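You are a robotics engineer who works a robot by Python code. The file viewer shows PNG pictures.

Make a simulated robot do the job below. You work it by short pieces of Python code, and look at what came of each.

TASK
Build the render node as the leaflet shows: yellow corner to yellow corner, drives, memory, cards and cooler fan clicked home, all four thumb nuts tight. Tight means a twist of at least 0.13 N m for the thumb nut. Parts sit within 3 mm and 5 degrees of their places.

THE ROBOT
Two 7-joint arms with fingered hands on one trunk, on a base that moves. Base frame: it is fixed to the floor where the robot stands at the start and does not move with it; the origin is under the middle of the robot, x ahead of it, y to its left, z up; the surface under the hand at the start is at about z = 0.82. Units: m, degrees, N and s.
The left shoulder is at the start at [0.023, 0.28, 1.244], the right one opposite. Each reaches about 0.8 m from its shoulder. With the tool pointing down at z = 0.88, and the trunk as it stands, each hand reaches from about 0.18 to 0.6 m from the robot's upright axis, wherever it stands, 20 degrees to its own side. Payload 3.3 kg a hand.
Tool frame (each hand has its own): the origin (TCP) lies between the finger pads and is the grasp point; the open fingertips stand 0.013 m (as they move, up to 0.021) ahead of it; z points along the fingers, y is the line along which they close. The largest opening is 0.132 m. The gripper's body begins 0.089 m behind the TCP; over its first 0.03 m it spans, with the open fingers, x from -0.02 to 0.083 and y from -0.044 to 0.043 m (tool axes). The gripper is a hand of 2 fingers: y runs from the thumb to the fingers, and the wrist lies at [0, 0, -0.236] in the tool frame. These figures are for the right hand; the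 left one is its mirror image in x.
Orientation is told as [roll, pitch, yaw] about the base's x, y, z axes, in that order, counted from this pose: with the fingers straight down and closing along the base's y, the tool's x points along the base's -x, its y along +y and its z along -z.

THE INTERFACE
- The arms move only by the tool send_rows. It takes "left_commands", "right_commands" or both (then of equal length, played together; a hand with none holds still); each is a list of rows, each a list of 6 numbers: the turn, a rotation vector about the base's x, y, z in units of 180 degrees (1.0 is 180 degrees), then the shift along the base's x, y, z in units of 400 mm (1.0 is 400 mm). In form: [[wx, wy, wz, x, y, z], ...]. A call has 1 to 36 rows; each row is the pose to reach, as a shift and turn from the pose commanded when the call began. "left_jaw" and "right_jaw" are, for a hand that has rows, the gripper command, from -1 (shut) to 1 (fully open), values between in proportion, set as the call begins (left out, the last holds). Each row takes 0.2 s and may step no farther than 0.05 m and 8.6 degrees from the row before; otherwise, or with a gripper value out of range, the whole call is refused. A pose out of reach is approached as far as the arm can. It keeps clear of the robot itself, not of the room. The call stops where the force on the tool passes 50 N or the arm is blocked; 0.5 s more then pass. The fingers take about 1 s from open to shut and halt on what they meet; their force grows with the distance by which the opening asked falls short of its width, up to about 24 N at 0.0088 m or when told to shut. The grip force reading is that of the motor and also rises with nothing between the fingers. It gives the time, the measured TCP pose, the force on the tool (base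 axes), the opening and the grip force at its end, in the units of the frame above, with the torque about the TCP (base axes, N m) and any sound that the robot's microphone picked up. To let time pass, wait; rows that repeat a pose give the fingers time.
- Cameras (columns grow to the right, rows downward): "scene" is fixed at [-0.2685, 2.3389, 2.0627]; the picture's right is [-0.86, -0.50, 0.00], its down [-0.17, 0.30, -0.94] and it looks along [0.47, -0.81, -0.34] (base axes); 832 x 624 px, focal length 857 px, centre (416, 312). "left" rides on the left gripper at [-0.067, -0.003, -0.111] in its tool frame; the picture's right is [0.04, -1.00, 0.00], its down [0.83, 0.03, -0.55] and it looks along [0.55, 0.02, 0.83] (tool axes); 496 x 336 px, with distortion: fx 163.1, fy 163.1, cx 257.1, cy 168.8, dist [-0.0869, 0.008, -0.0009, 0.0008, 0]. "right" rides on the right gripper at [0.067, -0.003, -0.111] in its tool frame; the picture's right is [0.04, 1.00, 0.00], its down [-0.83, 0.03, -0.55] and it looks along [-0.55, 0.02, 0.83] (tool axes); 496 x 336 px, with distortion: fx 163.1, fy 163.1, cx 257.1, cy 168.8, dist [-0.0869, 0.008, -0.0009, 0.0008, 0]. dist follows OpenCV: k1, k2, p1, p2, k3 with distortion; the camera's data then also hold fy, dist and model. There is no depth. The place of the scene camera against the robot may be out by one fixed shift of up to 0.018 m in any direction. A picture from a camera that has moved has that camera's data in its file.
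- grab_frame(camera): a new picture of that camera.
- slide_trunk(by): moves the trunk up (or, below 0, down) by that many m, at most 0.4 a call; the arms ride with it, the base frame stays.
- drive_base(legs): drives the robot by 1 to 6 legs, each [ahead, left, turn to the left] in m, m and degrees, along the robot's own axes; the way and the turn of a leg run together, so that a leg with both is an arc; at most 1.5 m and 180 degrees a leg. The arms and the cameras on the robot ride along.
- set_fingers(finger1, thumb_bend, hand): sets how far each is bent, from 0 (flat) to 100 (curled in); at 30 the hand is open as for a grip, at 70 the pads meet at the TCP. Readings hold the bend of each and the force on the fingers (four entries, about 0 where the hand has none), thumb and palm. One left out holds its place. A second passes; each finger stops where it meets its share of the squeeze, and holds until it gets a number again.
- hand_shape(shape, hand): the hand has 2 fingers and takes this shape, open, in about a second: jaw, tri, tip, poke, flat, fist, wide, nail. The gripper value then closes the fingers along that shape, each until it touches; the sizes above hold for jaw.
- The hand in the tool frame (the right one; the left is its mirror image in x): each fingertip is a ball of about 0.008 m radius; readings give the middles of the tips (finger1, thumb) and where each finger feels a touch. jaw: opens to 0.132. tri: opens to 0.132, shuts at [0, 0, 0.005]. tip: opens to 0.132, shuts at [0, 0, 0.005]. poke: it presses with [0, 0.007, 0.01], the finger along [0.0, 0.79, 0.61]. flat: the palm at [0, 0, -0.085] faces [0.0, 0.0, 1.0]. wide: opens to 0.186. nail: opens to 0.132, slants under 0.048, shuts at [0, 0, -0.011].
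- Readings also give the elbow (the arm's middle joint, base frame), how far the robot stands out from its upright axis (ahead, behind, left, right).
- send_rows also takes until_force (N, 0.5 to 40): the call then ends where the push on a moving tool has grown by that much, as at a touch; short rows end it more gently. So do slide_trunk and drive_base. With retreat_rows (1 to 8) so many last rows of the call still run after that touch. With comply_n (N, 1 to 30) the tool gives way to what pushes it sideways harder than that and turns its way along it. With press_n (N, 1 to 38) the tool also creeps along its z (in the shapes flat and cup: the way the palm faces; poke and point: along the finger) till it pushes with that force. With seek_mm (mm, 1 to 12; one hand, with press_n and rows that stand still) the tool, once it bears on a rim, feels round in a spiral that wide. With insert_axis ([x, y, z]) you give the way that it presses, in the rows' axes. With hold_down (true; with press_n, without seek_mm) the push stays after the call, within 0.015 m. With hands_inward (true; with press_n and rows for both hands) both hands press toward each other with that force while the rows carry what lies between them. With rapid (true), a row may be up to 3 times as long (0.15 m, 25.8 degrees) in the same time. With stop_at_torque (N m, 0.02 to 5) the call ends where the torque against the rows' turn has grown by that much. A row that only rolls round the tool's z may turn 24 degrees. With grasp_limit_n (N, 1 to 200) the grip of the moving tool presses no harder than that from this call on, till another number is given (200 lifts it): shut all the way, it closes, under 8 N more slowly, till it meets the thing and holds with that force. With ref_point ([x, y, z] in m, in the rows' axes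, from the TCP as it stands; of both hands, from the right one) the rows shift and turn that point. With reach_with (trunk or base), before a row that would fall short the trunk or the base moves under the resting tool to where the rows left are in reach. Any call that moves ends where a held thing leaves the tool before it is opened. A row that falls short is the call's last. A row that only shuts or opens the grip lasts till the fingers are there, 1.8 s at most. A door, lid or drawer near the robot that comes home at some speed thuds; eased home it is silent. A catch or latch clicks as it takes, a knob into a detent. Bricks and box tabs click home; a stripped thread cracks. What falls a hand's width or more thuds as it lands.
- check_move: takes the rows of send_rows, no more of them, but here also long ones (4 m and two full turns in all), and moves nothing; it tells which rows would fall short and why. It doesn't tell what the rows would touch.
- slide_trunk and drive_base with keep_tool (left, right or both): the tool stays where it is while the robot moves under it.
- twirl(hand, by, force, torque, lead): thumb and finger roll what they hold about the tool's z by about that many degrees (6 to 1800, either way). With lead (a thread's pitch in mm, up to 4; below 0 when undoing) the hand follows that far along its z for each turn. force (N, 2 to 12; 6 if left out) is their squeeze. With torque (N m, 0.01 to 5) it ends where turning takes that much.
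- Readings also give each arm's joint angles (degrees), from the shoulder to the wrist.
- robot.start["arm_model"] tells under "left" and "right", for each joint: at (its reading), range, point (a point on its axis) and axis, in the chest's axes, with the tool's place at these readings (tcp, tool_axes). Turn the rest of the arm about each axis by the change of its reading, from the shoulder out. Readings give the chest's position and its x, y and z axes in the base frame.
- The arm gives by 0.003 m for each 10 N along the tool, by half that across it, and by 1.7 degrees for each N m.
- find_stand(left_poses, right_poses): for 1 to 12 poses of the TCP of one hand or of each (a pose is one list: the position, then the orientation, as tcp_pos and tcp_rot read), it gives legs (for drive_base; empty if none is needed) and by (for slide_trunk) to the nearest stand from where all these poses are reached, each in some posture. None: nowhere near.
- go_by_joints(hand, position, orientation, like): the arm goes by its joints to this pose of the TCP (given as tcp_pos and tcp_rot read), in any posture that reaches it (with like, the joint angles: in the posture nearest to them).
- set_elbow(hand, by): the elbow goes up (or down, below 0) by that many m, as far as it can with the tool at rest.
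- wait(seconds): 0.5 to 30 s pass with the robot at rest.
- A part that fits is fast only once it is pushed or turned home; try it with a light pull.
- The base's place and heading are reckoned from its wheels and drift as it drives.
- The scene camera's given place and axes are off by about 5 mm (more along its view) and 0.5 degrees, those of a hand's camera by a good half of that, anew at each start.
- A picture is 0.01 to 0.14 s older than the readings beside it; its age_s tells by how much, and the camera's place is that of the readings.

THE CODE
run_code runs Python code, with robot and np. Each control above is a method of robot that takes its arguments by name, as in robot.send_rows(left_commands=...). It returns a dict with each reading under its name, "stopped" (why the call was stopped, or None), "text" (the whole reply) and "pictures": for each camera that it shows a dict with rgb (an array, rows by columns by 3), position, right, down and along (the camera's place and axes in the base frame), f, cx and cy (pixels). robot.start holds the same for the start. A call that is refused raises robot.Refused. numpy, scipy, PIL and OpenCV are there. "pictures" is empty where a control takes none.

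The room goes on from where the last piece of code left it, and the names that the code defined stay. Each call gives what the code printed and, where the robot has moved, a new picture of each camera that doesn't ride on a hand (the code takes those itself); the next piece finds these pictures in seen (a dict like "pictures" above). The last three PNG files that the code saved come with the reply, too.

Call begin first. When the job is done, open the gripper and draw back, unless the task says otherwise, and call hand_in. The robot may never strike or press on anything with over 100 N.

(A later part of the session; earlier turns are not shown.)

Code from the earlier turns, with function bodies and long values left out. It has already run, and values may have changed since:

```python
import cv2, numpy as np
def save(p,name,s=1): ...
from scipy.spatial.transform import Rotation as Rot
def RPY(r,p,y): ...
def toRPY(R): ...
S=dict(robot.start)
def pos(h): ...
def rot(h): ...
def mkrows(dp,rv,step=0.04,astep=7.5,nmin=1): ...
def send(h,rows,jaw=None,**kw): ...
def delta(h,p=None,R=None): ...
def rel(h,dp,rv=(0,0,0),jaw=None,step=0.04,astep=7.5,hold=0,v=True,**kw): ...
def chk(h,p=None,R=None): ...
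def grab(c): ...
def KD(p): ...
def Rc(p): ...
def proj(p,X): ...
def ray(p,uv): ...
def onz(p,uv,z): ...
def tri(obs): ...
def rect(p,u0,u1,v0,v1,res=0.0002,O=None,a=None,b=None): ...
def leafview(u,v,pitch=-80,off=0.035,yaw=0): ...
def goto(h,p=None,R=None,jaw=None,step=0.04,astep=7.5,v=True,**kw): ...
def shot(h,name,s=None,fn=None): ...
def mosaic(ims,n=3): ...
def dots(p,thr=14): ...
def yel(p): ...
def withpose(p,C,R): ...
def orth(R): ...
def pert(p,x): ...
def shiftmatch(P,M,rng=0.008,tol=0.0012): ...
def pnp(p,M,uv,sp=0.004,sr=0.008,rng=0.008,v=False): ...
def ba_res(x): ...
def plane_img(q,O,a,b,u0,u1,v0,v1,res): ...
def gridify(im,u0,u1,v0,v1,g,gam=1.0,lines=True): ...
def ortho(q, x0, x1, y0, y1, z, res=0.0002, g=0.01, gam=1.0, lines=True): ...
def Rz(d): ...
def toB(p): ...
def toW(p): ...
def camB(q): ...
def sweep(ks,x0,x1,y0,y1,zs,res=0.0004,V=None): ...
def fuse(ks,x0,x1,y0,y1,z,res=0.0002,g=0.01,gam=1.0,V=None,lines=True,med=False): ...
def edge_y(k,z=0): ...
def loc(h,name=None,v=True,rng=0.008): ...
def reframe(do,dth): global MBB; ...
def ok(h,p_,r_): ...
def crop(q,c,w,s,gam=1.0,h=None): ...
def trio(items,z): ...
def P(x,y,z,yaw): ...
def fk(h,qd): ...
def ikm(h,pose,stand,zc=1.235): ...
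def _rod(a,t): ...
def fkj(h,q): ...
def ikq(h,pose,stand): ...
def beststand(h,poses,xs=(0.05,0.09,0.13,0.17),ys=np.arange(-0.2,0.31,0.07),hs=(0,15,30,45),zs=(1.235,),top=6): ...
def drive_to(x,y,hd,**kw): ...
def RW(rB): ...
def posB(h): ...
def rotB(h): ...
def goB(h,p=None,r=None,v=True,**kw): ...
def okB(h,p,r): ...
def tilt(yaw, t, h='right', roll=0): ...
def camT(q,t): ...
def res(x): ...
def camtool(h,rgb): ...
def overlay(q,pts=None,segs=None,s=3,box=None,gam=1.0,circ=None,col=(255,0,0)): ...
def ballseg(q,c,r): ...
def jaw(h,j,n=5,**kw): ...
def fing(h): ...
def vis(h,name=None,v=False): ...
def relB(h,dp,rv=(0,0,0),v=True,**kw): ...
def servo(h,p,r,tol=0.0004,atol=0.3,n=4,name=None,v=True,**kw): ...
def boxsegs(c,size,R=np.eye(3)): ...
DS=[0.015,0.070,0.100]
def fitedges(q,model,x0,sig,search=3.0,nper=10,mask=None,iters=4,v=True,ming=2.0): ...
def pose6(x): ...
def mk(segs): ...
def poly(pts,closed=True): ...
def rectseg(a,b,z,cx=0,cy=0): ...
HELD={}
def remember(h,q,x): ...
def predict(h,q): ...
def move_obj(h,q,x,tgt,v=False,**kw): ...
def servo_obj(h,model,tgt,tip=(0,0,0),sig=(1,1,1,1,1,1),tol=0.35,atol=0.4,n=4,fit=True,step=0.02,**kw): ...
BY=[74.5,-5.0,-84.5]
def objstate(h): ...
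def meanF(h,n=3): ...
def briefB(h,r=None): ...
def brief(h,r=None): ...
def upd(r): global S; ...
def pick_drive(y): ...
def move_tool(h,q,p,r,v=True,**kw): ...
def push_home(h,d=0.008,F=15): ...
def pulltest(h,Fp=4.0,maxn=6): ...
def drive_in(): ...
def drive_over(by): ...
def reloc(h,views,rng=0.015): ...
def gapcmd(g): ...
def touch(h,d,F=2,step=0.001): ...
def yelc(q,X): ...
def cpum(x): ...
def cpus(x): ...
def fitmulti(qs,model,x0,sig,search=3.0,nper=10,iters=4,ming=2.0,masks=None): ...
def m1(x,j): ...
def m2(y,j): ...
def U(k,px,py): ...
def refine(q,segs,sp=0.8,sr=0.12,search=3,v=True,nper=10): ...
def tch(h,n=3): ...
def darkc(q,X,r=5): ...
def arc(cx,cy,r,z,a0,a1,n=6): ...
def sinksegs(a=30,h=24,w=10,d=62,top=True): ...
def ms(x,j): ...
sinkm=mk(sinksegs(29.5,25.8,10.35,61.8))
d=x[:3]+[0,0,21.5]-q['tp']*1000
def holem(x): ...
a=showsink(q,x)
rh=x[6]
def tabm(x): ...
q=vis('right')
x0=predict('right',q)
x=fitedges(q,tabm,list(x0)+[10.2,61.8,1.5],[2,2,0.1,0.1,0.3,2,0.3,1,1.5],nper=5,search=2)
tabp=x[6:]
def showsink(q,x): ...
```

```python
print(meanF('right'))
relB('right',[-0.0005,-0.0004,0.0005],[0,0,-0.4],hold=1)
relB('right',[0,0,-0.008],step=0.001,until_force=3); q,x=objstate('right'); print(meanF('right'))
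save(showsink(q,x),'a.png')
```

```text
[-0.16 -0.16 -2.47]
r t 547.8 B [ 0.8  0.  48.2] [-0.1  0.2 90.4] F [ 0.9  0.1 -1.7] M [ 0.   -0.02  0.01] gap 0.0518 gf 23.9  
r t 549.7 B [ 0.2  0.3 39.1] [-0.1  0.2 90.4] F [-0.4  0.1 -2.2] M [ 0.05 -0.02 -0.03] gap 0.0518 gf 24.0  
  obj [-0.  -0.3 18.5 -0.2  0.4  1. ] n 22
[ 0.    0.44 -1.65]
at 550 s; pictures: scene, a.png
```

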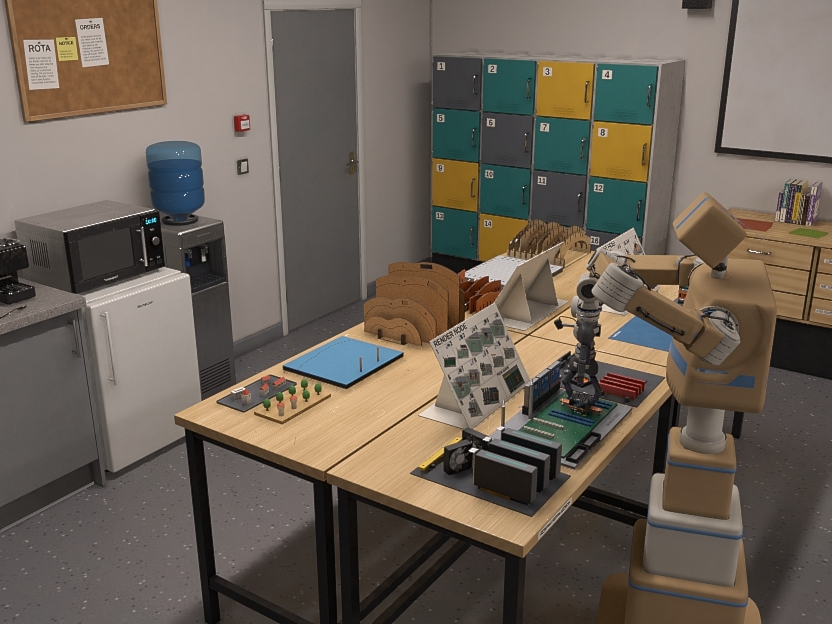

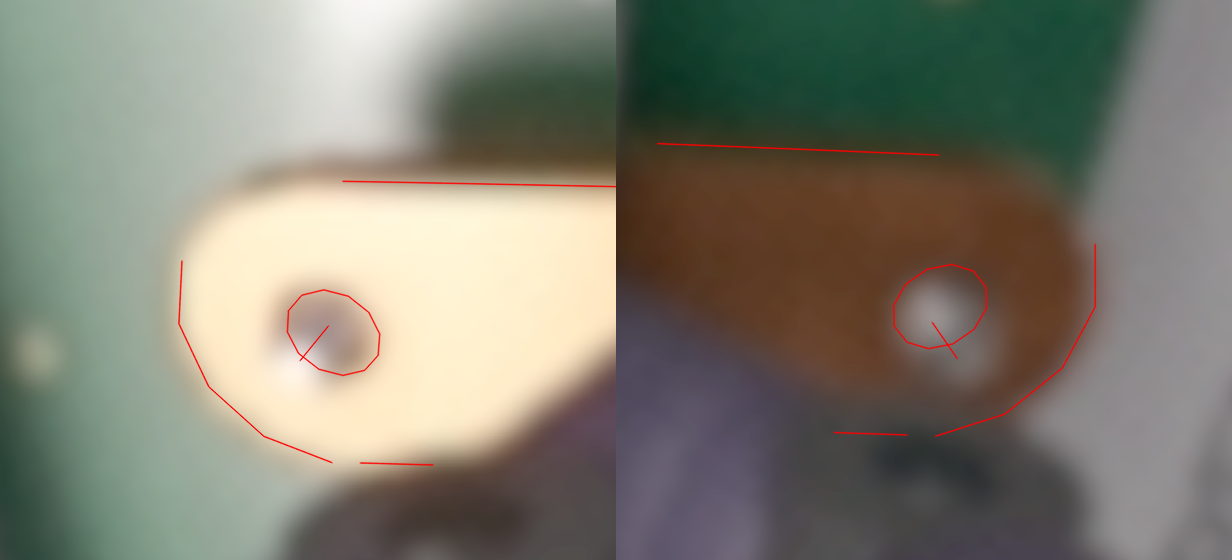

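```python
relB('right',[0,0,-0.014],step=0.001,until_force=5); q,x=objstate('right'); print(meanF('right'))
if x[2]<13:
    jaw('right',gapcmd(0.066),n=4); briefB('right'); fing('right')
    relB('right',[0,0,0.04],step=0.008)
    q=vis('right','s5',v=True); x=fitedges(q,sinkm,[0,0,10.5,0,0,0],[1,1,2,1,1,1],nper=5,search=2)
    save(overlay(q,segs=[list(s) for s in sinkm(x)],s=6,box=(160,70,200,130),gam=0.7),'a.png')
```

```text
r t 553.2 B [ 0.4  0.  31.8] [-0.1  0.2 90.4] F [-0.5  0.9 -0.9] M [ 0.01  0.04 -0.03] gap 0.0518 gf 24.0 STOP stopped in row 11 (right hand): the force on the tool changed by as much as was asked; the commanded pose now  
  obj [ 0.  -0.1 10.8 -0.2  0.5  1. ] n 22
[-0.53  0.22 -0.6 ]
r t 555.5 B [ 0.6  0.  31.4] [-0.1  0.2 90.4] F [1.3 0.4 0.1] M [0.06 0.02 0.01] gap 0.0662 gf 0.0  
555.5 jaw gap 0.0662 gf 0.0 tips [[0.2, 41.2, 4.6], [0.2, -42.5, 4.3]] bend [50.0, 50.0] ff [0.0, 0.0, 0.0, 0.0, 0.2, 0.0] {}
r t 556.9 B [-0.6  0.2 70.2] [-0.2  0.2 90.4] F [-0.2 -0.2  0.2] M [ 0.03 -0.01  0.  ] gap 0.0662 gf 0.1  
pnp n 21 / 23 rms 0.161 dC mm [-0.93  0.7   0.41] drot [ 0.02  0.06 -0.1 ]
fit n 82 / 100 rms px 0.34 x [-0.52 -0.74 12.22 -0.91 -0.15  0.27] sd [0.07 0.12 0.23 0.22 0.17 0.09]
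at 557 s; pictures: scene, a.png
```

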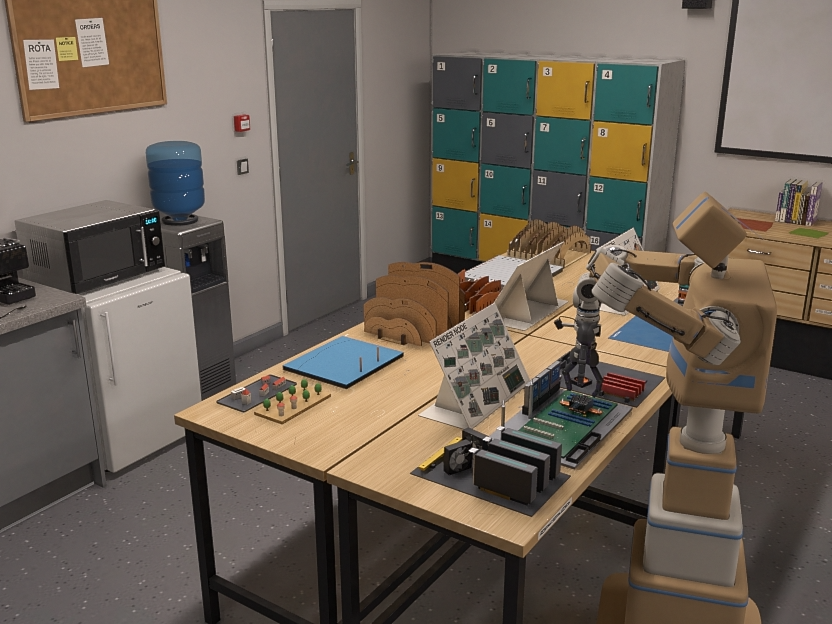

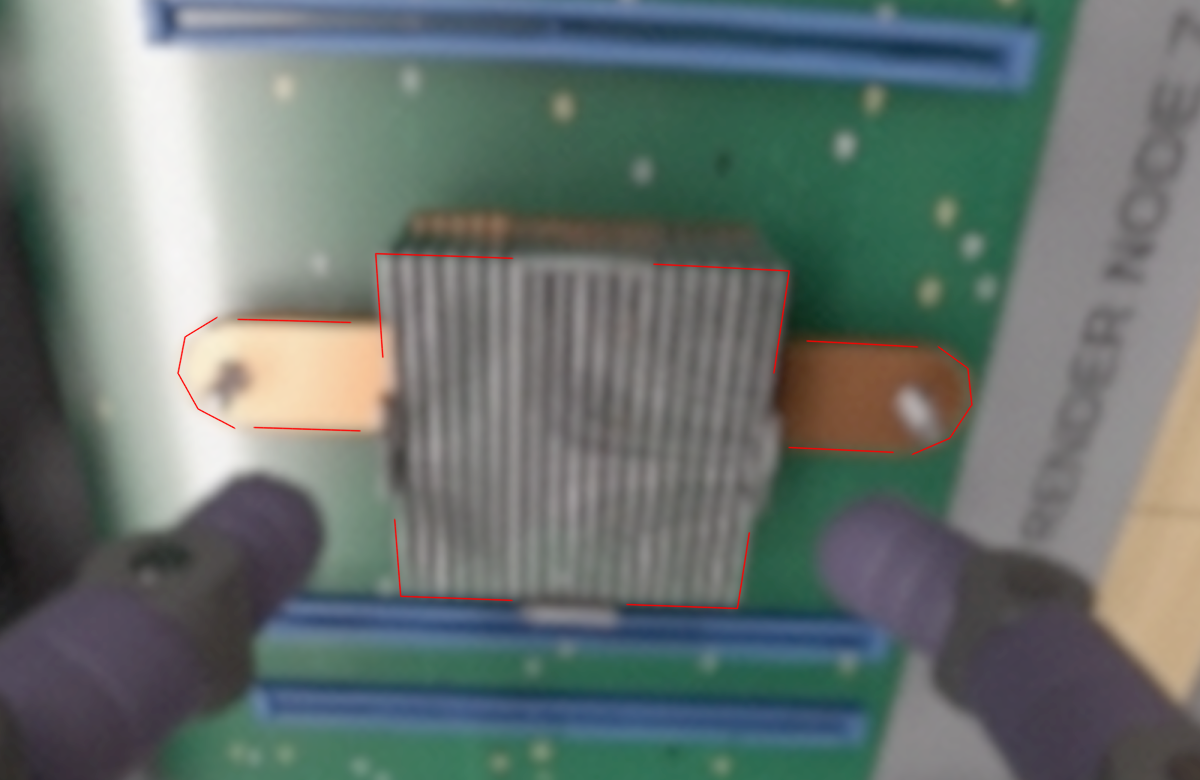

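```python
goB('right',[0.03,-0.1,0.10],[0,0,45],v=False)
upd(robot.hand_shape(shape='tip',hand='right')); jaw('right',gapcmd(0.028))
NUT=[(171.8,-209.3),(169.2,-262.3),(176.3,-308.7),(164.8,-376.8)]
goB('right',[0.09,-0.2,0.11],[0,0,0],v=False)
goB('right',[NUT[0][0]/1000,NUT[0][1]/1000,0.09],[0,0,0],v=False)
goB('right',[NUT[0][0]/1000,NUT[0][1]/1000,0.025],[0,0,0],step=0.015); print(S['right_joint angles'])
q=vis('right','n1')
def nutm(x): return mk(arc(0,0,x[6] if len(x)>6 else 9,0,0,360,16))(x[:6])
x=fitedges(q,nutm,[NUT[0][0],NUT[0][1],-3.5,0,0,0,9],[2,2,0.5,0.1,0.1,0.01,0.5],nper=2,search=3)
c=np.array(x[:3])/1000
save(overlay(q,segs=[list(s) for s in nutm(x)+mk(arc(0,0,9,-12,90,270,8))(x[:6])],s=12,box=(210,110,90,75),gam=0.7),'a.png')
```

```text
r t 568.4 B [ 173.6 -205.8   26. ] [ 0.1 -0.3  0.2] F [-0.2 -0.  -1.5] M [ 0.03 -0.02  0.  ] gap 0.0285 gf 0.0  
[83.6, 31.9, -118.1, 49.7, -60.8, 15.0, 40.5]
fit n 32 / 32 rms px 0.1 x [ 170.96 -209.03   -3.54   -0.     -0.     -0.      8.72] sd [0.25 0.08 0.5  0.1  0.1  0.01 0.06]
at 568 s; pictures: scene, a.png
```

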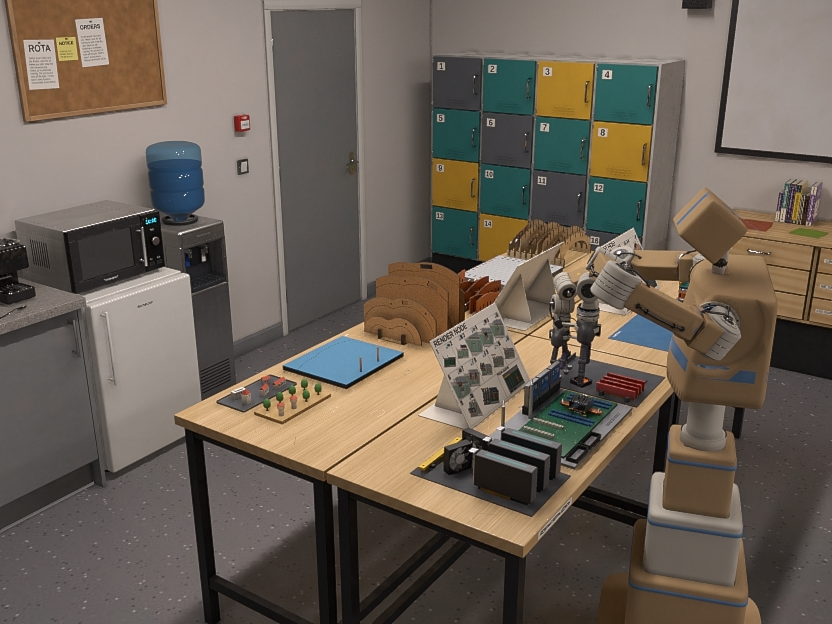

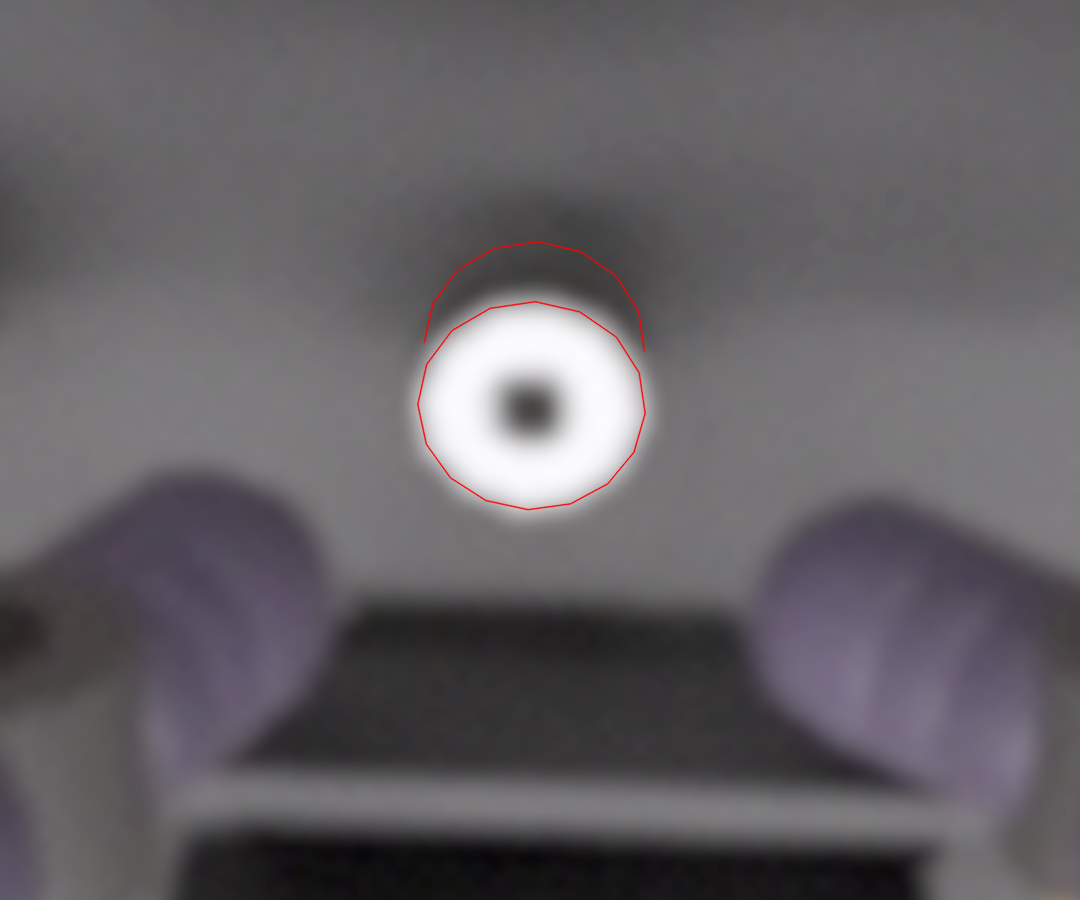

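```python
def nutfit(q,x0,zs=0.3,v=True):
    return fitedges(q,lambda x:nutm(list(x)+[0,0,0,8.8]),x0[:3],[2,2,zs],nper=2,search=3,v=v)
def nut_tool(h,z0,zs=0.2,x0=(0,0),v=False):
    q=camtool(h,grab(h)['rgb'])
    sg=arc(0,0,8.8,0,-50,50,6)+arc(0,0,8.8,0,130,230,6)+arc(0,0,8.8,0,50,130,4)+arc(0,0,8.8,0,230,310,4)
    x=fitedges(q,lambda x:mk(sg)(list(x)+[0,0,0]),[x0[0],x0[1],z0],[2,2,zs],nper=2,search=3,v=v); return q,x
def pick_nut(h,xy,yaw=0):
    q=vis(h); x=nutfit(q,[xy[0],xy[1],-3.5])
    move_tool(h,q,[x[0]/1000,x[1]/1000,0.003],[0,0,yaw],step=0.006,until_force=3)
    relB(h,[0,0,-0.009],step=0.0008,until_force=1.8); assert S['stopped']
    relB(h,[0,0,0.0006],v=False,hold=1)
    for i in range(4):
        qt,xt=nut_tool(h,3.0); print('nut in tool',xt, 'z',posB(h)[2])
        if abs(xt[0])<0.45 and abs(xt[1])<0.8: break
        d=rotB(h)@[xt[0],xt[1],0]/1000; relB(h,[d[0],d[1],0],v=False,hold=1)
    jaw(h,-1,n=5,grasp_limit_n=4); tch(h,3)
    qt,xt=nut_tool(h,3.0,v=True)
    return qt,xt
qt,xt=pick_nut('right',NUT[0]); a=overlay(qt,segs=[list(s) for s in nutm(list(xt)+[0,0,0,8.8])],s=10,box=(215,135,80,55),gam=0.7)
relB('right',[0,0,0.004],step=0.002); tch('right',4); qt,xt=nut_tool('right',3.0,v=True)
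save(np.vstack([a,overlay(qt,segs=[list(s) for s in nutm(list(xt)+[0,0,0,8.8])],s=10,box=(215,135,80,55),gam=0.7)]),'a.png')
```

```text
fit n 32 / 32 rms px 0.12 x [ 171.03 -209.03   -3.66] sd [0.17 0.08 0.34]
r t 569.9 B [ 171.4 -209.4    2. ] [-0.2 -0.3 -0.3] F [-0.   0.1 -0.1] M [-0.01 -0.02  0.01] gap 0.0285 gf 0.0  
r t 571.8 B [ 172.7 -208.6   -1. ] [-0.2 -0.3 -0.3] F [-0.2 -0.5  0.7] M [-0.    0.03  0.01] gap 0.0275 gf 0.1 STOP stopped in row 7 (right hand): the force on the tool changed by as much as was asked; the commanded pose now l 
nut in tool [-0.2083 -0.102   3.1286] z -0.0012104751104108358
t 575.4 touch [[-0.1, 9.0, 5.1], [-0.4, -7.0, 5.0]] gap 0.0137 ff [3.7, 0.0, 0.0, 0.1, 3.7, 0.1] tips [[0.0, 15.8, 5.4], [0.3, -14.0, 3.6]]
fit n 40 / 40 rms px 0.15 x [-0.17  0.77  3.05] sd [0.13 0.07 0.2 ]
r t 576.0 B [ 170.5 -210.1    3.2] [-0.2 -0.4 -0.2] F [-0.2  0.1  0.9] M [-0.04  0.05  0.03] gap 0.0137 gf 4.0  
t 578.0 touch [[-0.3, 9.0, 4.9], [-0.2, -6.6, 5.3]] gap 0.0137 ff [3.7, 0.0, 0.1, 0.0, 3.7, 0.0] tips [[0.0, 15.8, 5.4], [0.3, -14.0, 3.6]]
fit n 40 / 40 rms px 0.16 x [-0.19  0.79  3.05] sd [0.13 0.07 0.2 ]
at 578 s; pictures: scene, a.png
```

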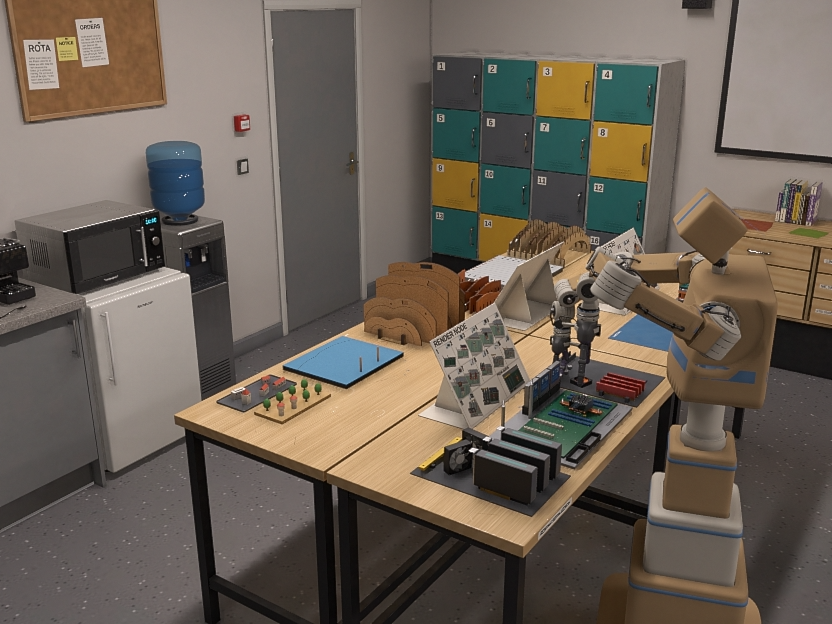

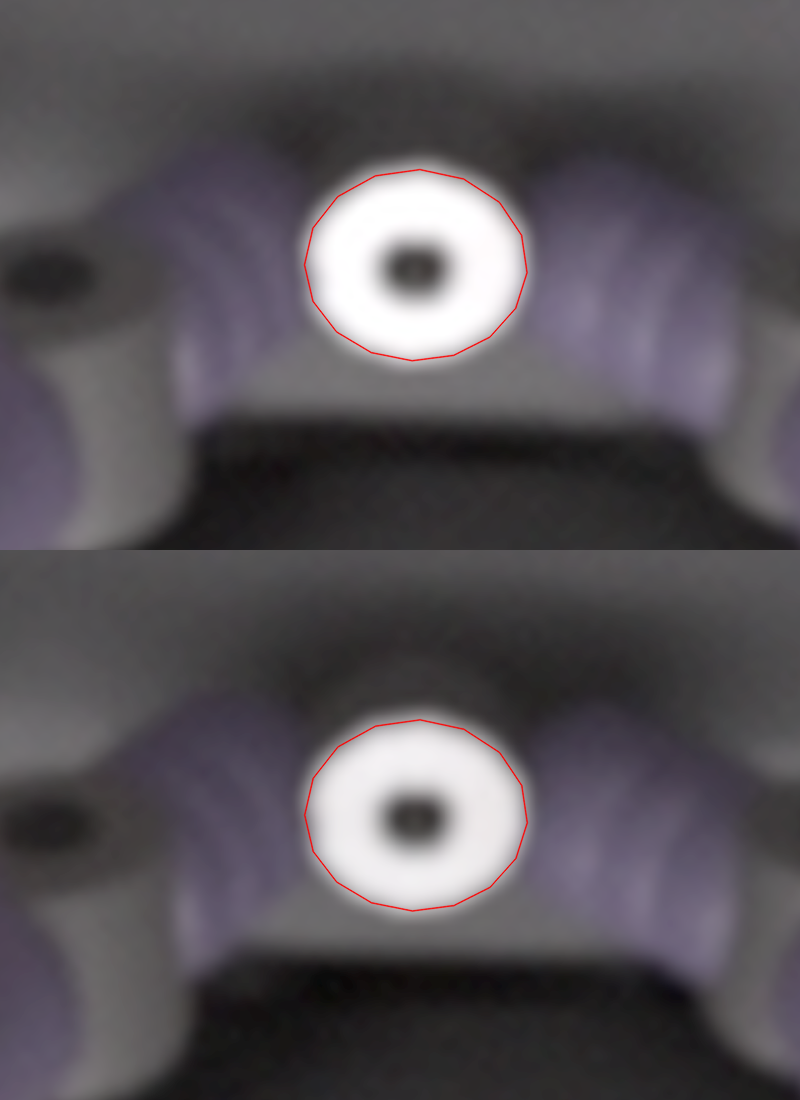

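```python
def nut_servo(h,tgt,yaw,xt,tol=0.3,n=5):
    for i in range(n+1):
        q=vis(h); qt,xt=nut_tool(h,xt[2],zs=0.05,x0=xt[:2]); b=q['tp']+q['tR']@((np.array(xt)+[0,0,12])/1000)
        e=np.array(tgt)-b*1000; rv=Rot.from_matrix(RPY(0,0,yaw)@q['tR'].T).as_rotvec(degrees=True)
        print(' n',q['n'],'err',np.round(e,2),np.round(rv,2),'in hand',np.round(xt,2))
        if i==n or (np.abs(e[:2]).max()<tol and abs(e[2])<1 and np.abs(rv[:2]).max()<0.7): break
        relB(h,e/1000,rv*(np.abs(rv).max()>0.5),hold=1,v=False,step=0.004)
    return q,xt
relB('right',[0,0,0.04],step=0.012,v=False)
goB('right',[0.065,-0.17,0.05],[0,0,0],step=0.02,v=False); print(nut_tool('right',3.0)[1])
goB('right',[0.062,0,0.048],[0,0,0],step=0.02); print(S['right_joint angles'])
q,xt=nut_servo('right',[61.8,0.1,25.3],0,xt)
stud=lambda x,y,z0,z1,r=2.2:[list(s) for s in mk(arc(x,y,r,z1,0,360,10)+arc(x,y,r,z0,0,360,10))([0]*6)]
save(overlay(q,segs=stud(61.8,0.1,11,23.3),s=12,box=(215,125,80,65),gam=0.8),'a.png')
```

```text
[-0.2284  0.7347  3.1485]
r t 584.5 B [61.8 -1.5 45.7] [0.2 0.1 0.2] F [0.2 0.4 0. ] M [ 0.   -0.01  0.03] gap 0.0137 gf 3.8  
[82.7, 15.6, -104.9, 74.5, -71.4, -2.8, 76.8]
 n 25 err [ 0.52 -0.05 -5.67] [-0.26  0.07 -0.12] in hand [-0.34  0.76  3.05]
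 n 23 err [ 0.56  0.31 -1.56] [ 0.19  0.28 -0.14] in hand [-0.3   0.75  3.05]
 n 23 err [-0.19  0.23  0.8 ] [ 0.2   0.3  -0.11] in hand [-0.29  0.75  3.05]
at 586 s; pictures: scene, a.png
```

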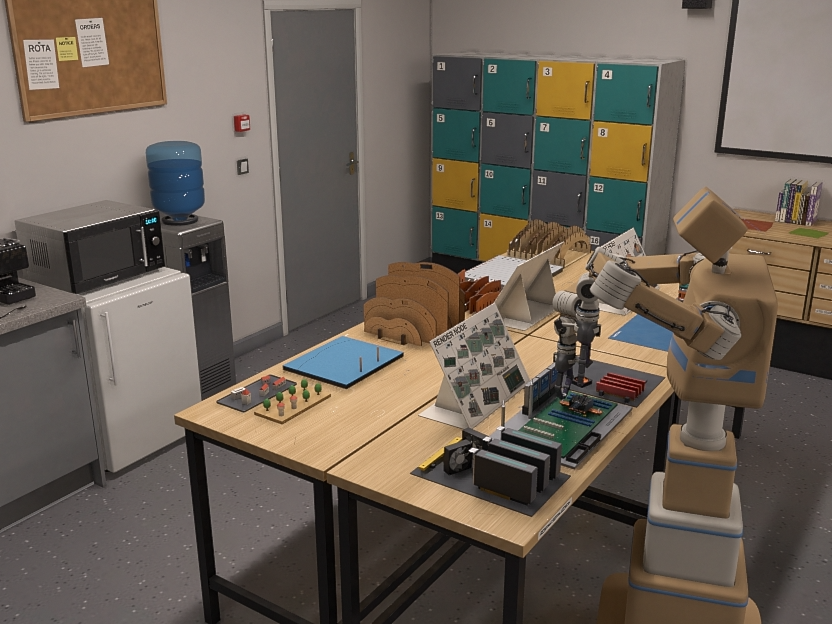

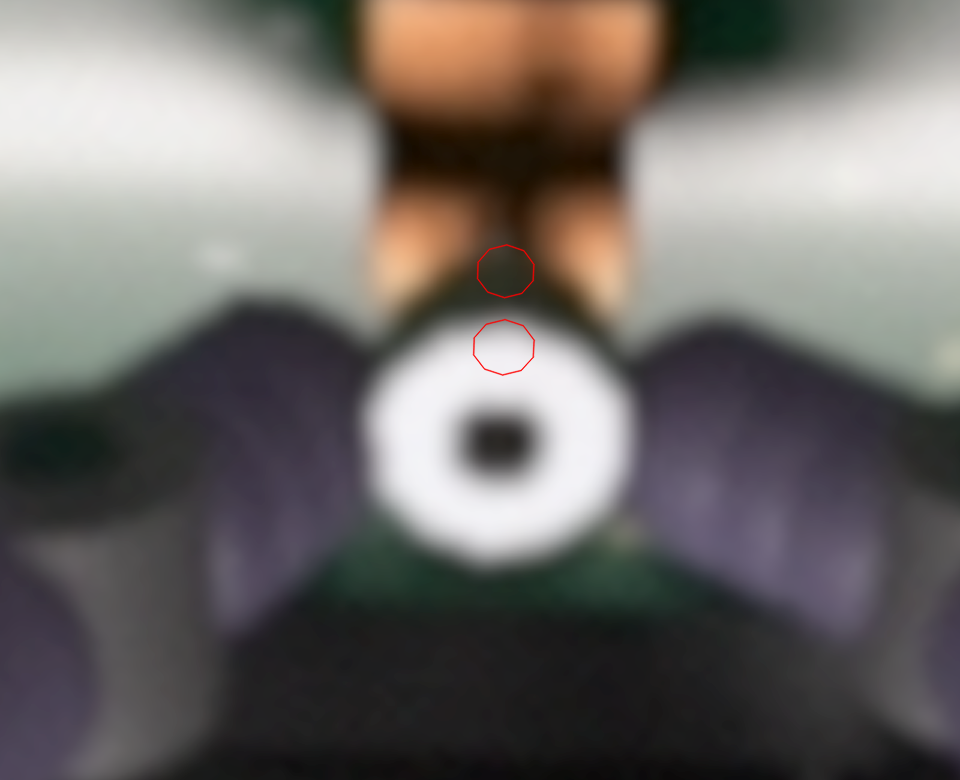

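```python
def nutstate(h,xt,zs=1.0):
    q=vis(h); qt,xt=nut_tool(h,xt[2],zs=zs,x0=xt[:2]); top=q['tp']+q['tR']@(np.array(xt)/1000)
    print(' nut top',np.round(top*1000,2),'in hand',np.round(xt,2),'tcp',np.round(q['tp']*1000,1),'n',q['n']); return q,xt
relB('right',[0,0,-0.009],step=0.0006,until_force=1.5); print(meanF('right')); q,xt2=nutstate('right',xt,0.05); fing('right')
save(overlay(q,segs=stud(61.8,0.1,11,23.3),s=12,box=(215,125,80,65),gam=0.8),'a.png')
```

```text
r t 589.1 B [63.1 -0.3 30.6] [-0.2 -0.2  0.2] F [ 0.3  0.  -0.3] M [-0.03  0.01 -0.02] gap 0.0137 gf 3.8  
[ 0.22  0.02 -0.34]
 nut top [63.69  0.1  27.62] in hand [-0.22  0.75  3.05] tcp [63.5 -0.6 30.7] n 20
589.8 tip gap 0.0137 gf 3.8 tips [[0.0, 15.8, 5.4], [0.3, -14.0, 3.6]] bend [66.0, 66.0] ff [3.6, 0.0, 0.0, 0.0, 3.7, 0.1] {'right_touch': [[-0.0001, 0.009, 0.0048], [-0.0005, -0.007, 0.0046]]}
at 590 s; pictures: scene, a.png
```

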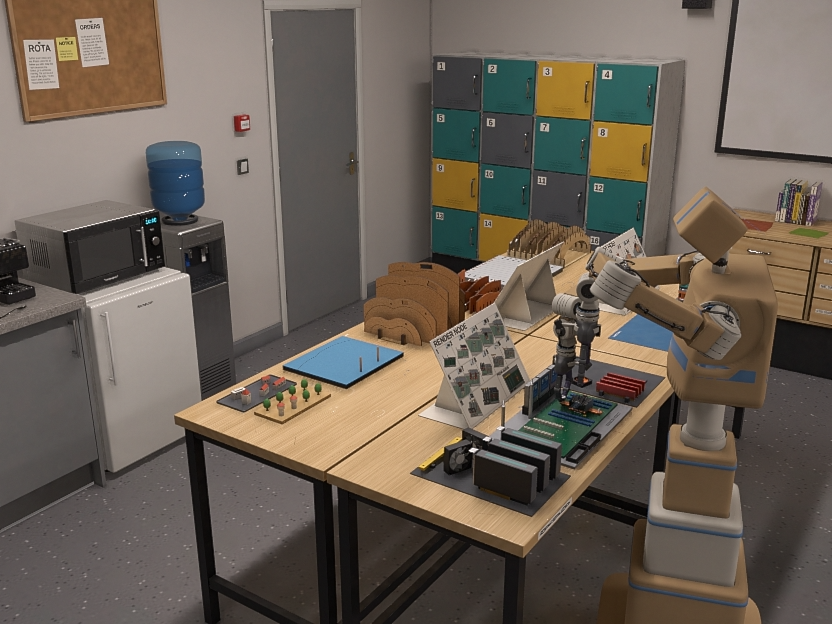

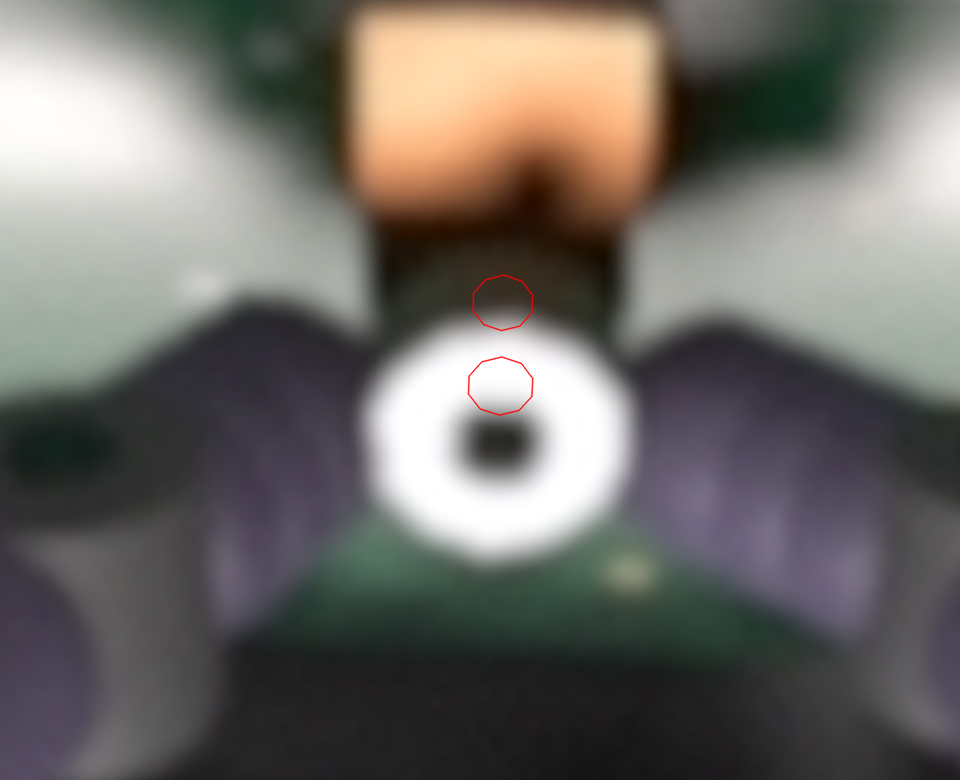

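```python
relB('right',[-0.0015,0,0],step=0.0005,hold=1); print(meanF('right')); q,xt2=nutstate('right',xt,0.05)
relB('right',[0,0,-0.008],step=0.0005,until_force=1.5); print(meanF('right')); q,xt2=nutstate('right',xt,0.05); fing('right')
save(overlay(q,segs=stud(61.8,0.1,11,23.3),s=12,box=(215,125,80,65),gam=0.8),'a.png')
```

```text
r t 591.2 B [62.3 -1.2 31.3] [-0.2 -0.3  0.1] F [ 1.5  1.8 -0.2] M [0.02 0.01 0.03] gap 0.0137 gf 3.9  
[ 0.96  1.48 -0.57]
 nut top [63.01 -0.14 27.68] in hand [-0.33  1.08  3.04] tcp [62.7 -1.2 30.7] n 21
r t 593.3 B [63.1  0.5 30.1] [-0.1 -0.3  0.1] F [ 2.6  2.2 -1.7] M [ 0.01 -0.01 -0.03] gap 0.0131 gf 3.9 STOP stopped in row 5 (right hand): the force on the tool changed by as much as was asked; the commanded pose now l 
[ 2.8   1.02 -1.11]
 nut top [63.32  0.09 25.93] in hand [-0.81  1.09  3.06] tcp [62.5 -1.  29. ] n 19
593.9 tip gap 0.0131 gf 3.9 tips [[0.0, 15.8, 5.4], [0.3, -14.0, 3.6]] bend [66.0, 66.0] ff [4.1, 0.1, 0.1, 0.0, 3.4, 0.0] {'right_touch': [[-0.0005, 0.0084, 0.0057], [0.0002, -0.0069, 0.0045]]}
at 594 s; pictures: scene, a.png
```

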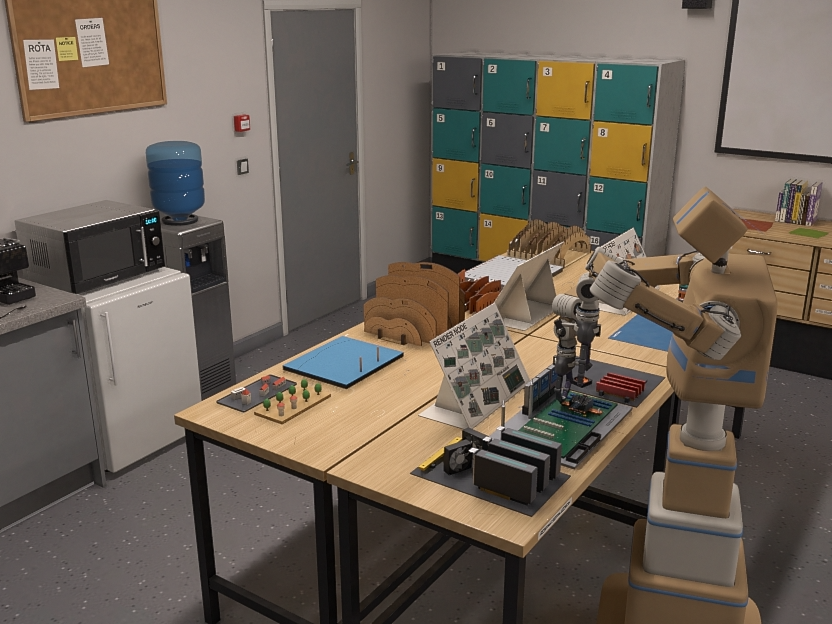

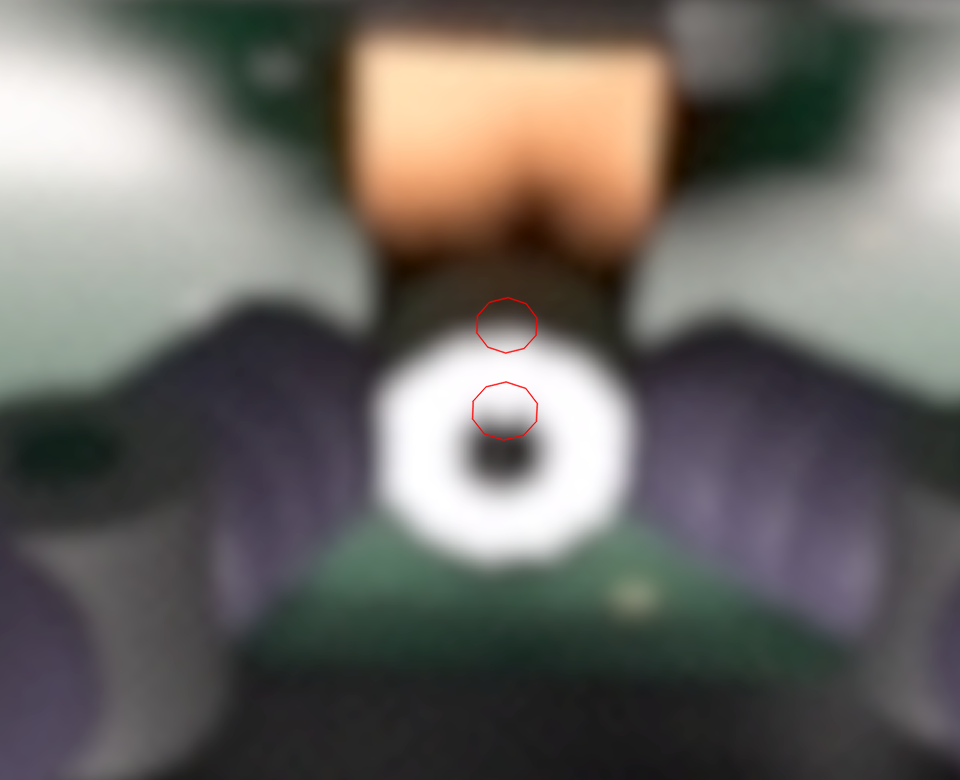

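```python
def relax(h,n=3,k=0.0003,tol=0.7):
    for i in range(n):
        F=meanF(h,4); print('  F',F)
        if np.abs(F[:2]).max()<tol: break
        relB(h,np.r_[np.clip(F[:2]*k,-0.001,0.001),0],v=False,hold=1)
    return F
relax('right'); q,xt2=nutstate('right',xt,0.05)
relB('right',[0,0,-0.005],step=0.0005,until_force=2.5); print(meanF('right')); q,xt2=nutstate('right',xt,0.05); fing('right')
save(overlay(q,segs=stud(61.8,0.1,11,23.3),s=12,box=(215,125,80,65),gam=0.8),'a.png')
```

```text
F [ 2.53  0.76 -1.27]
  F [0.95 0.42 0.14]
  F [ 0.49 -0.15  0.25]
 nut top [63.56  0.04 25.59] in hand [-0.53  0.93  3.05] tcp [63.  -0.9 28.6] n 19
r t 599.1 B [62.6 -0.9 29.1] [-0.2 -0.3  0.3] F [1.2 0.1 0.6] M [0. 0. 0.] gap 0.0137 gf 3.2 STOP stopped in row 5 (right hand): the force on the tool changed by as much as was asked; the commanded pose now l 
[0.92 0.81 0.85]
 nut top [63.72  0.02 25.23] in hand [-0.81  0.92  3.05] tcp [62.9 -0.9 28.3] n 20
599.8 tip gap 0.0137 gf 3.7 tips [[0.0, 15.8, 5.4], [0.3, -14.0, 3.6]] bend [66.0, 66.0] ff [4.7, 0.0, 0.1, 0.0, 3.7, 0.0] {'right_touch': [[-0.0004, 0.0086, 0.0051], [-0.0002, -0.0064, 0.0033]]}
at 600 s; pictures: scene, a.png
```

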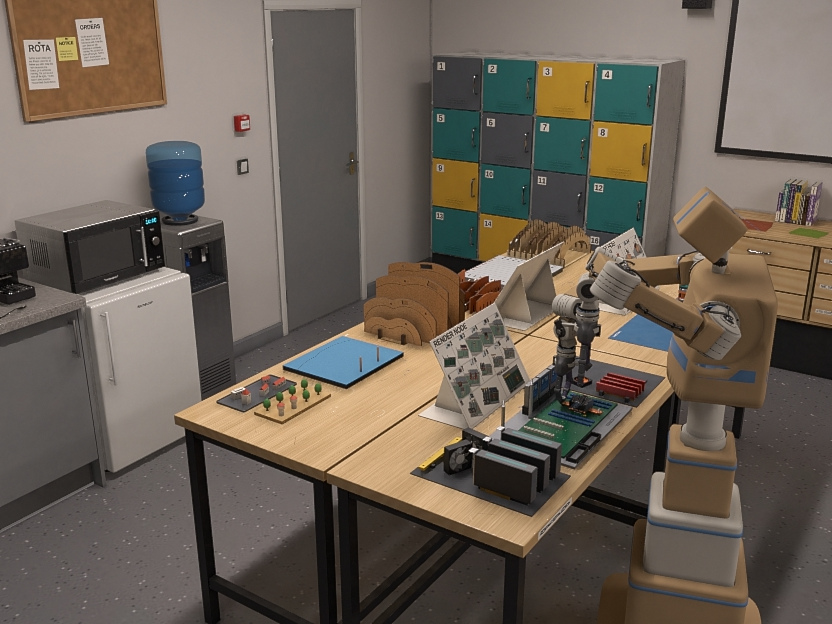

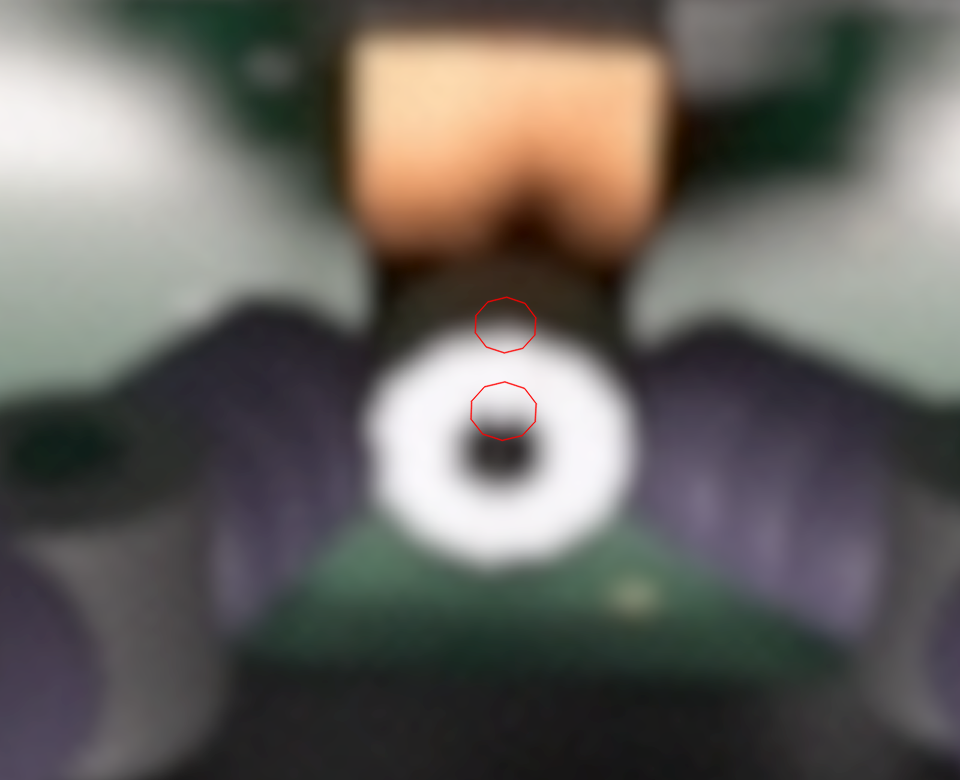

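```python
jaw('right',-1,n=1,grasp_limit_n=8); fing('right')
send('right',[[0]*6],grasp_limit_n=200,jaw=gapcmd(0.011)); fing('right')
r=upd(robot.twirl(hand='right',by=360,force=6,torque=0.08,lead=1.0)); print(r['text'])
q=vis('right'); print(q['tp']*1000,toRPY(q['tR']))
x=fitedges(q,lambda x:nutm(list(x)+[0,0,0,8.8]),[61.8,0,27],[0.05,1,3],nper=2,search=3)
save(overlay(q,segs=stud(61.8,0.1,11,23.3),s=10,box=(205,115,100,75),gam=0.8),'a.png')
```

```text
600.2 tip gap 0.0137 gf 7.2 tips [[0.0, 15.8, 5.4], [0.3, -14.0, 3.6]] bend [66.0, 66.0] ff [7.0, 0.0, 0.0, 0.1, 5.8, 0.1] {'right_touch': [[0.0003, 0.0086, 0.0047], [0.0005, -0.0069, 0.0036]]}
600.6 tip gap 0.0137 gf 7.8 tips [[-0.6, 14.4, 3.1], [-0.7, -12.5, 4.6]] bend [66.0, 67.0] ff [7.7, 0.0, 0.1, 0.0, 6.4, 0.0] {'right_touch': [[0.0005, 0.0093, 0.0038], [0.0006, -0.0064, 0.0047]]}
   *** heard: pop at 647.1
t: 647.1
left_tcp_pos: [0.387, 0.2857, 1.1298]
left_tcp_rot: [-0.2, 0.0, 13.6]
left_contact_force: [0.1, 0.0, 0.1]
left_moment: [0.01, -0.01, 0.01]
left_finger_gap: 0.132
left_grasp_force: 0.0
left_shape: jaw
left_bend: [30.0, 30.0]
left_finger forces: [0.0, 0.1, 0.1, 0.1, 0.0, 0.1]
left_fingertips: [[0.0002, 0.0741, 0.0054], [0.0005, -0.0753, 0.0048]]
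left_joint angles: [121.4, 24.9, -99.5, 114.1, -81.8, 27.0, -91.5]
left_elbow: [0.264, 0.4551, 1.4443]
right_tcp_pos: [0.5726, -0.051, 0.8914]
right_tcp_rot: [3.7, 0.4, -109.5]
right_contact_force: [-0.3, 0.4, -0.1]
right_moment: [-0.04, -0.01, 0.03]
right_finger_gap: 0.0002
right_grasp_force: 6.0
right_shape: tip
right_bend: [71.0, 70.0]
right_finger forces: [0.1, 0.1, 0.0, 0.0, 0.0, 0.0]
right_fingertips: [[-0.0002, 0.0051, 0.0055], [-0.0005, -0.0068, 0.0055]]
right_joint angles: [71.9, 16.5, -82.0, 69.7, -85.2, -21.3, 174.6]
right_elbow: [0.4662, -0.2276, 1.2196]
trunk travel left (down, up): [-0.586, 0.175]
robot x, y, heading: [0.1046, 0.029, 14.0]
stands out: [0.498, 0.311, 0.436, 0.405]
chest position: [0.1068, 0.0292, 1.3038]
chest axes: [[0.9708, 0.2396, -0.0103], [-0.2396, 0.9709, -0.0001], [0.01, 0.0026, 0.9999]]
heard: pop
fingers rolled: 213.0
strokes: 4
stopped: the grip shut on nothing
[76.1618 -6.2334 49.7148] [   3.8292    0.3056 -106.0423]
fit n 27 / 32 rms px 0.28 x [61.8  0.3 28.4] sd [0.05 0.27 0.64]
at 647 s; pictures: scene, a.png
```

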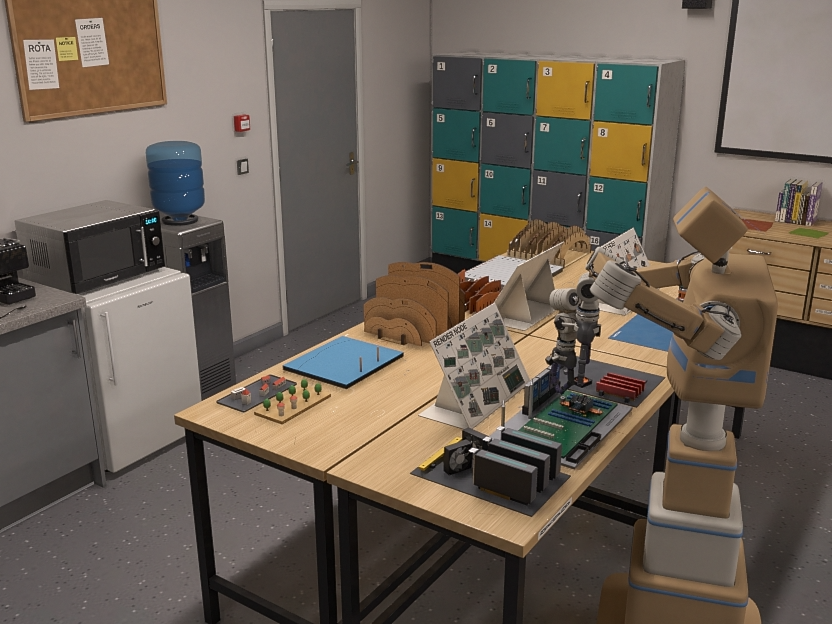

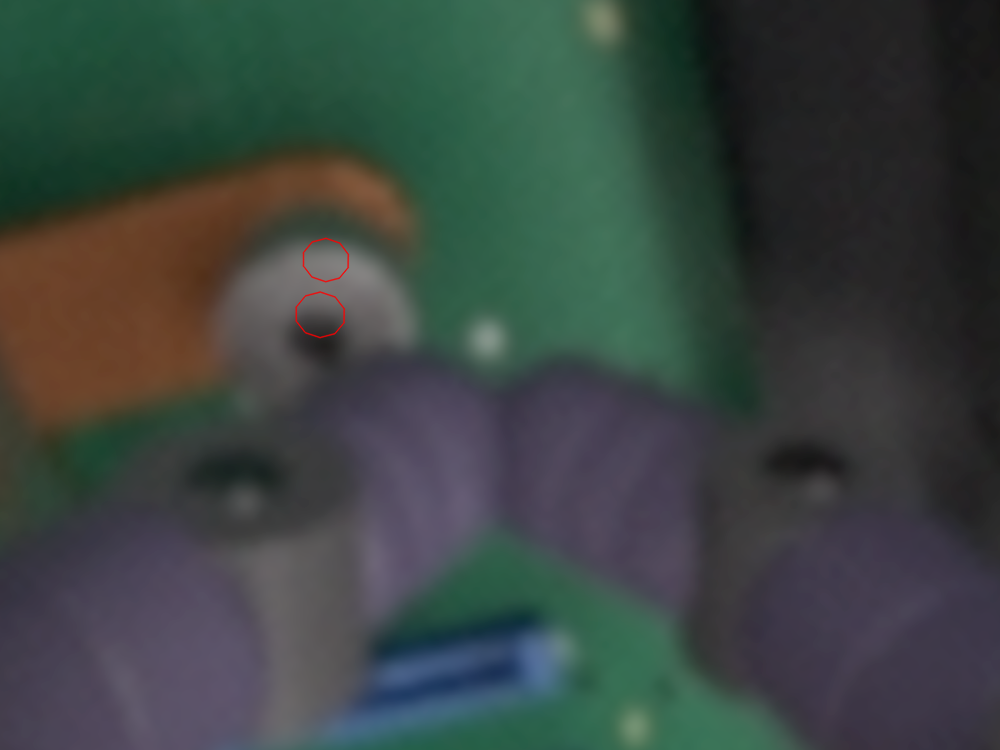

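```python
relB('right',[0,0,0.065],step=0.012)
goB('right',[0.05,0,0.12],[0,0,-50],v=False); goB('right',[0.05,0,0.12],[0,0,0],v=False); jaw('right',gapcmd(0.07))
goB('right',[0.03,0.0,0.12],[0,0,0]); qa=vis('right','i1',v=True)
goB('right',[0.10,-0.01,0.135],[0,0,90]); qb=vis('right','i2',v=True)
goB('right',[0.02,0.0,0.11],[0,0,170]); qc=vis('right','i3',v=True)
dsg=sum([boxsegs([0.1376,y/1000,0.042],DS) for y in BY],[])
ssg=[list(s) for s in sinkm([0,0,11,0,0,0])]
save(overlay(qa,segs=dsg+ssg,s=4,box=(90,30,330,260),gam=0.8),'a.png'); save(overlay(qb,segs=dsg+ssg,s=4,box=(90,0,330,260),gam=0.8),'b.png'); save(overlay(qc,segs=dsg+ssg,s=4,box=(90,0,330,260),gam=0.8),'c.png')
```

```text
r t 647.7 B [76.5 -6.1 51.8] [   3.7    0.4 -105.9] F [-0.9  0.   0.3] M [ 0.01  0.01 -0.02] gap 0.0002 gf 23.8  
r t 654.3 B [ 29.6   0.6 121.8] [ 0.2  0.1 -0.1] F [ 0.   0.  -0.2] M [ 0.01 -0.03 -0.02] gap 0.069 gf 0.0  
pnp n 30 / 30 rms 0.131 dC mm [-0.17 -0.2   0.39] drot [-0.1   0.05  0.12]
r t 657.3 B [101.2  -9.3 132.4] [ 0.1  0.1 90.1] F [-0.1  0.2 -0.3] M [0.03 0.02 0.  ] gap 0.069 gf 0.1  
pnp n 18 / 24 rms 0.174 dC mm [-0.43  1.24 -0.21] drot [-0.12 -0.1   0.01]
r t 659.9 B [ 18.7  -2.4 110. ] [  0.   -0.4 170.1] F [0.1 0.  0.1] M [0.01 0.01 0.  ] gap 0.069 gf 0.2  
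pnp n 25 / 33 rms 0.141 dC mm [-1.53  0.19  0.06] drot [0.03 0.   0.03]
at 660 s; pictures: scene, a.png, b.png, c.png
```

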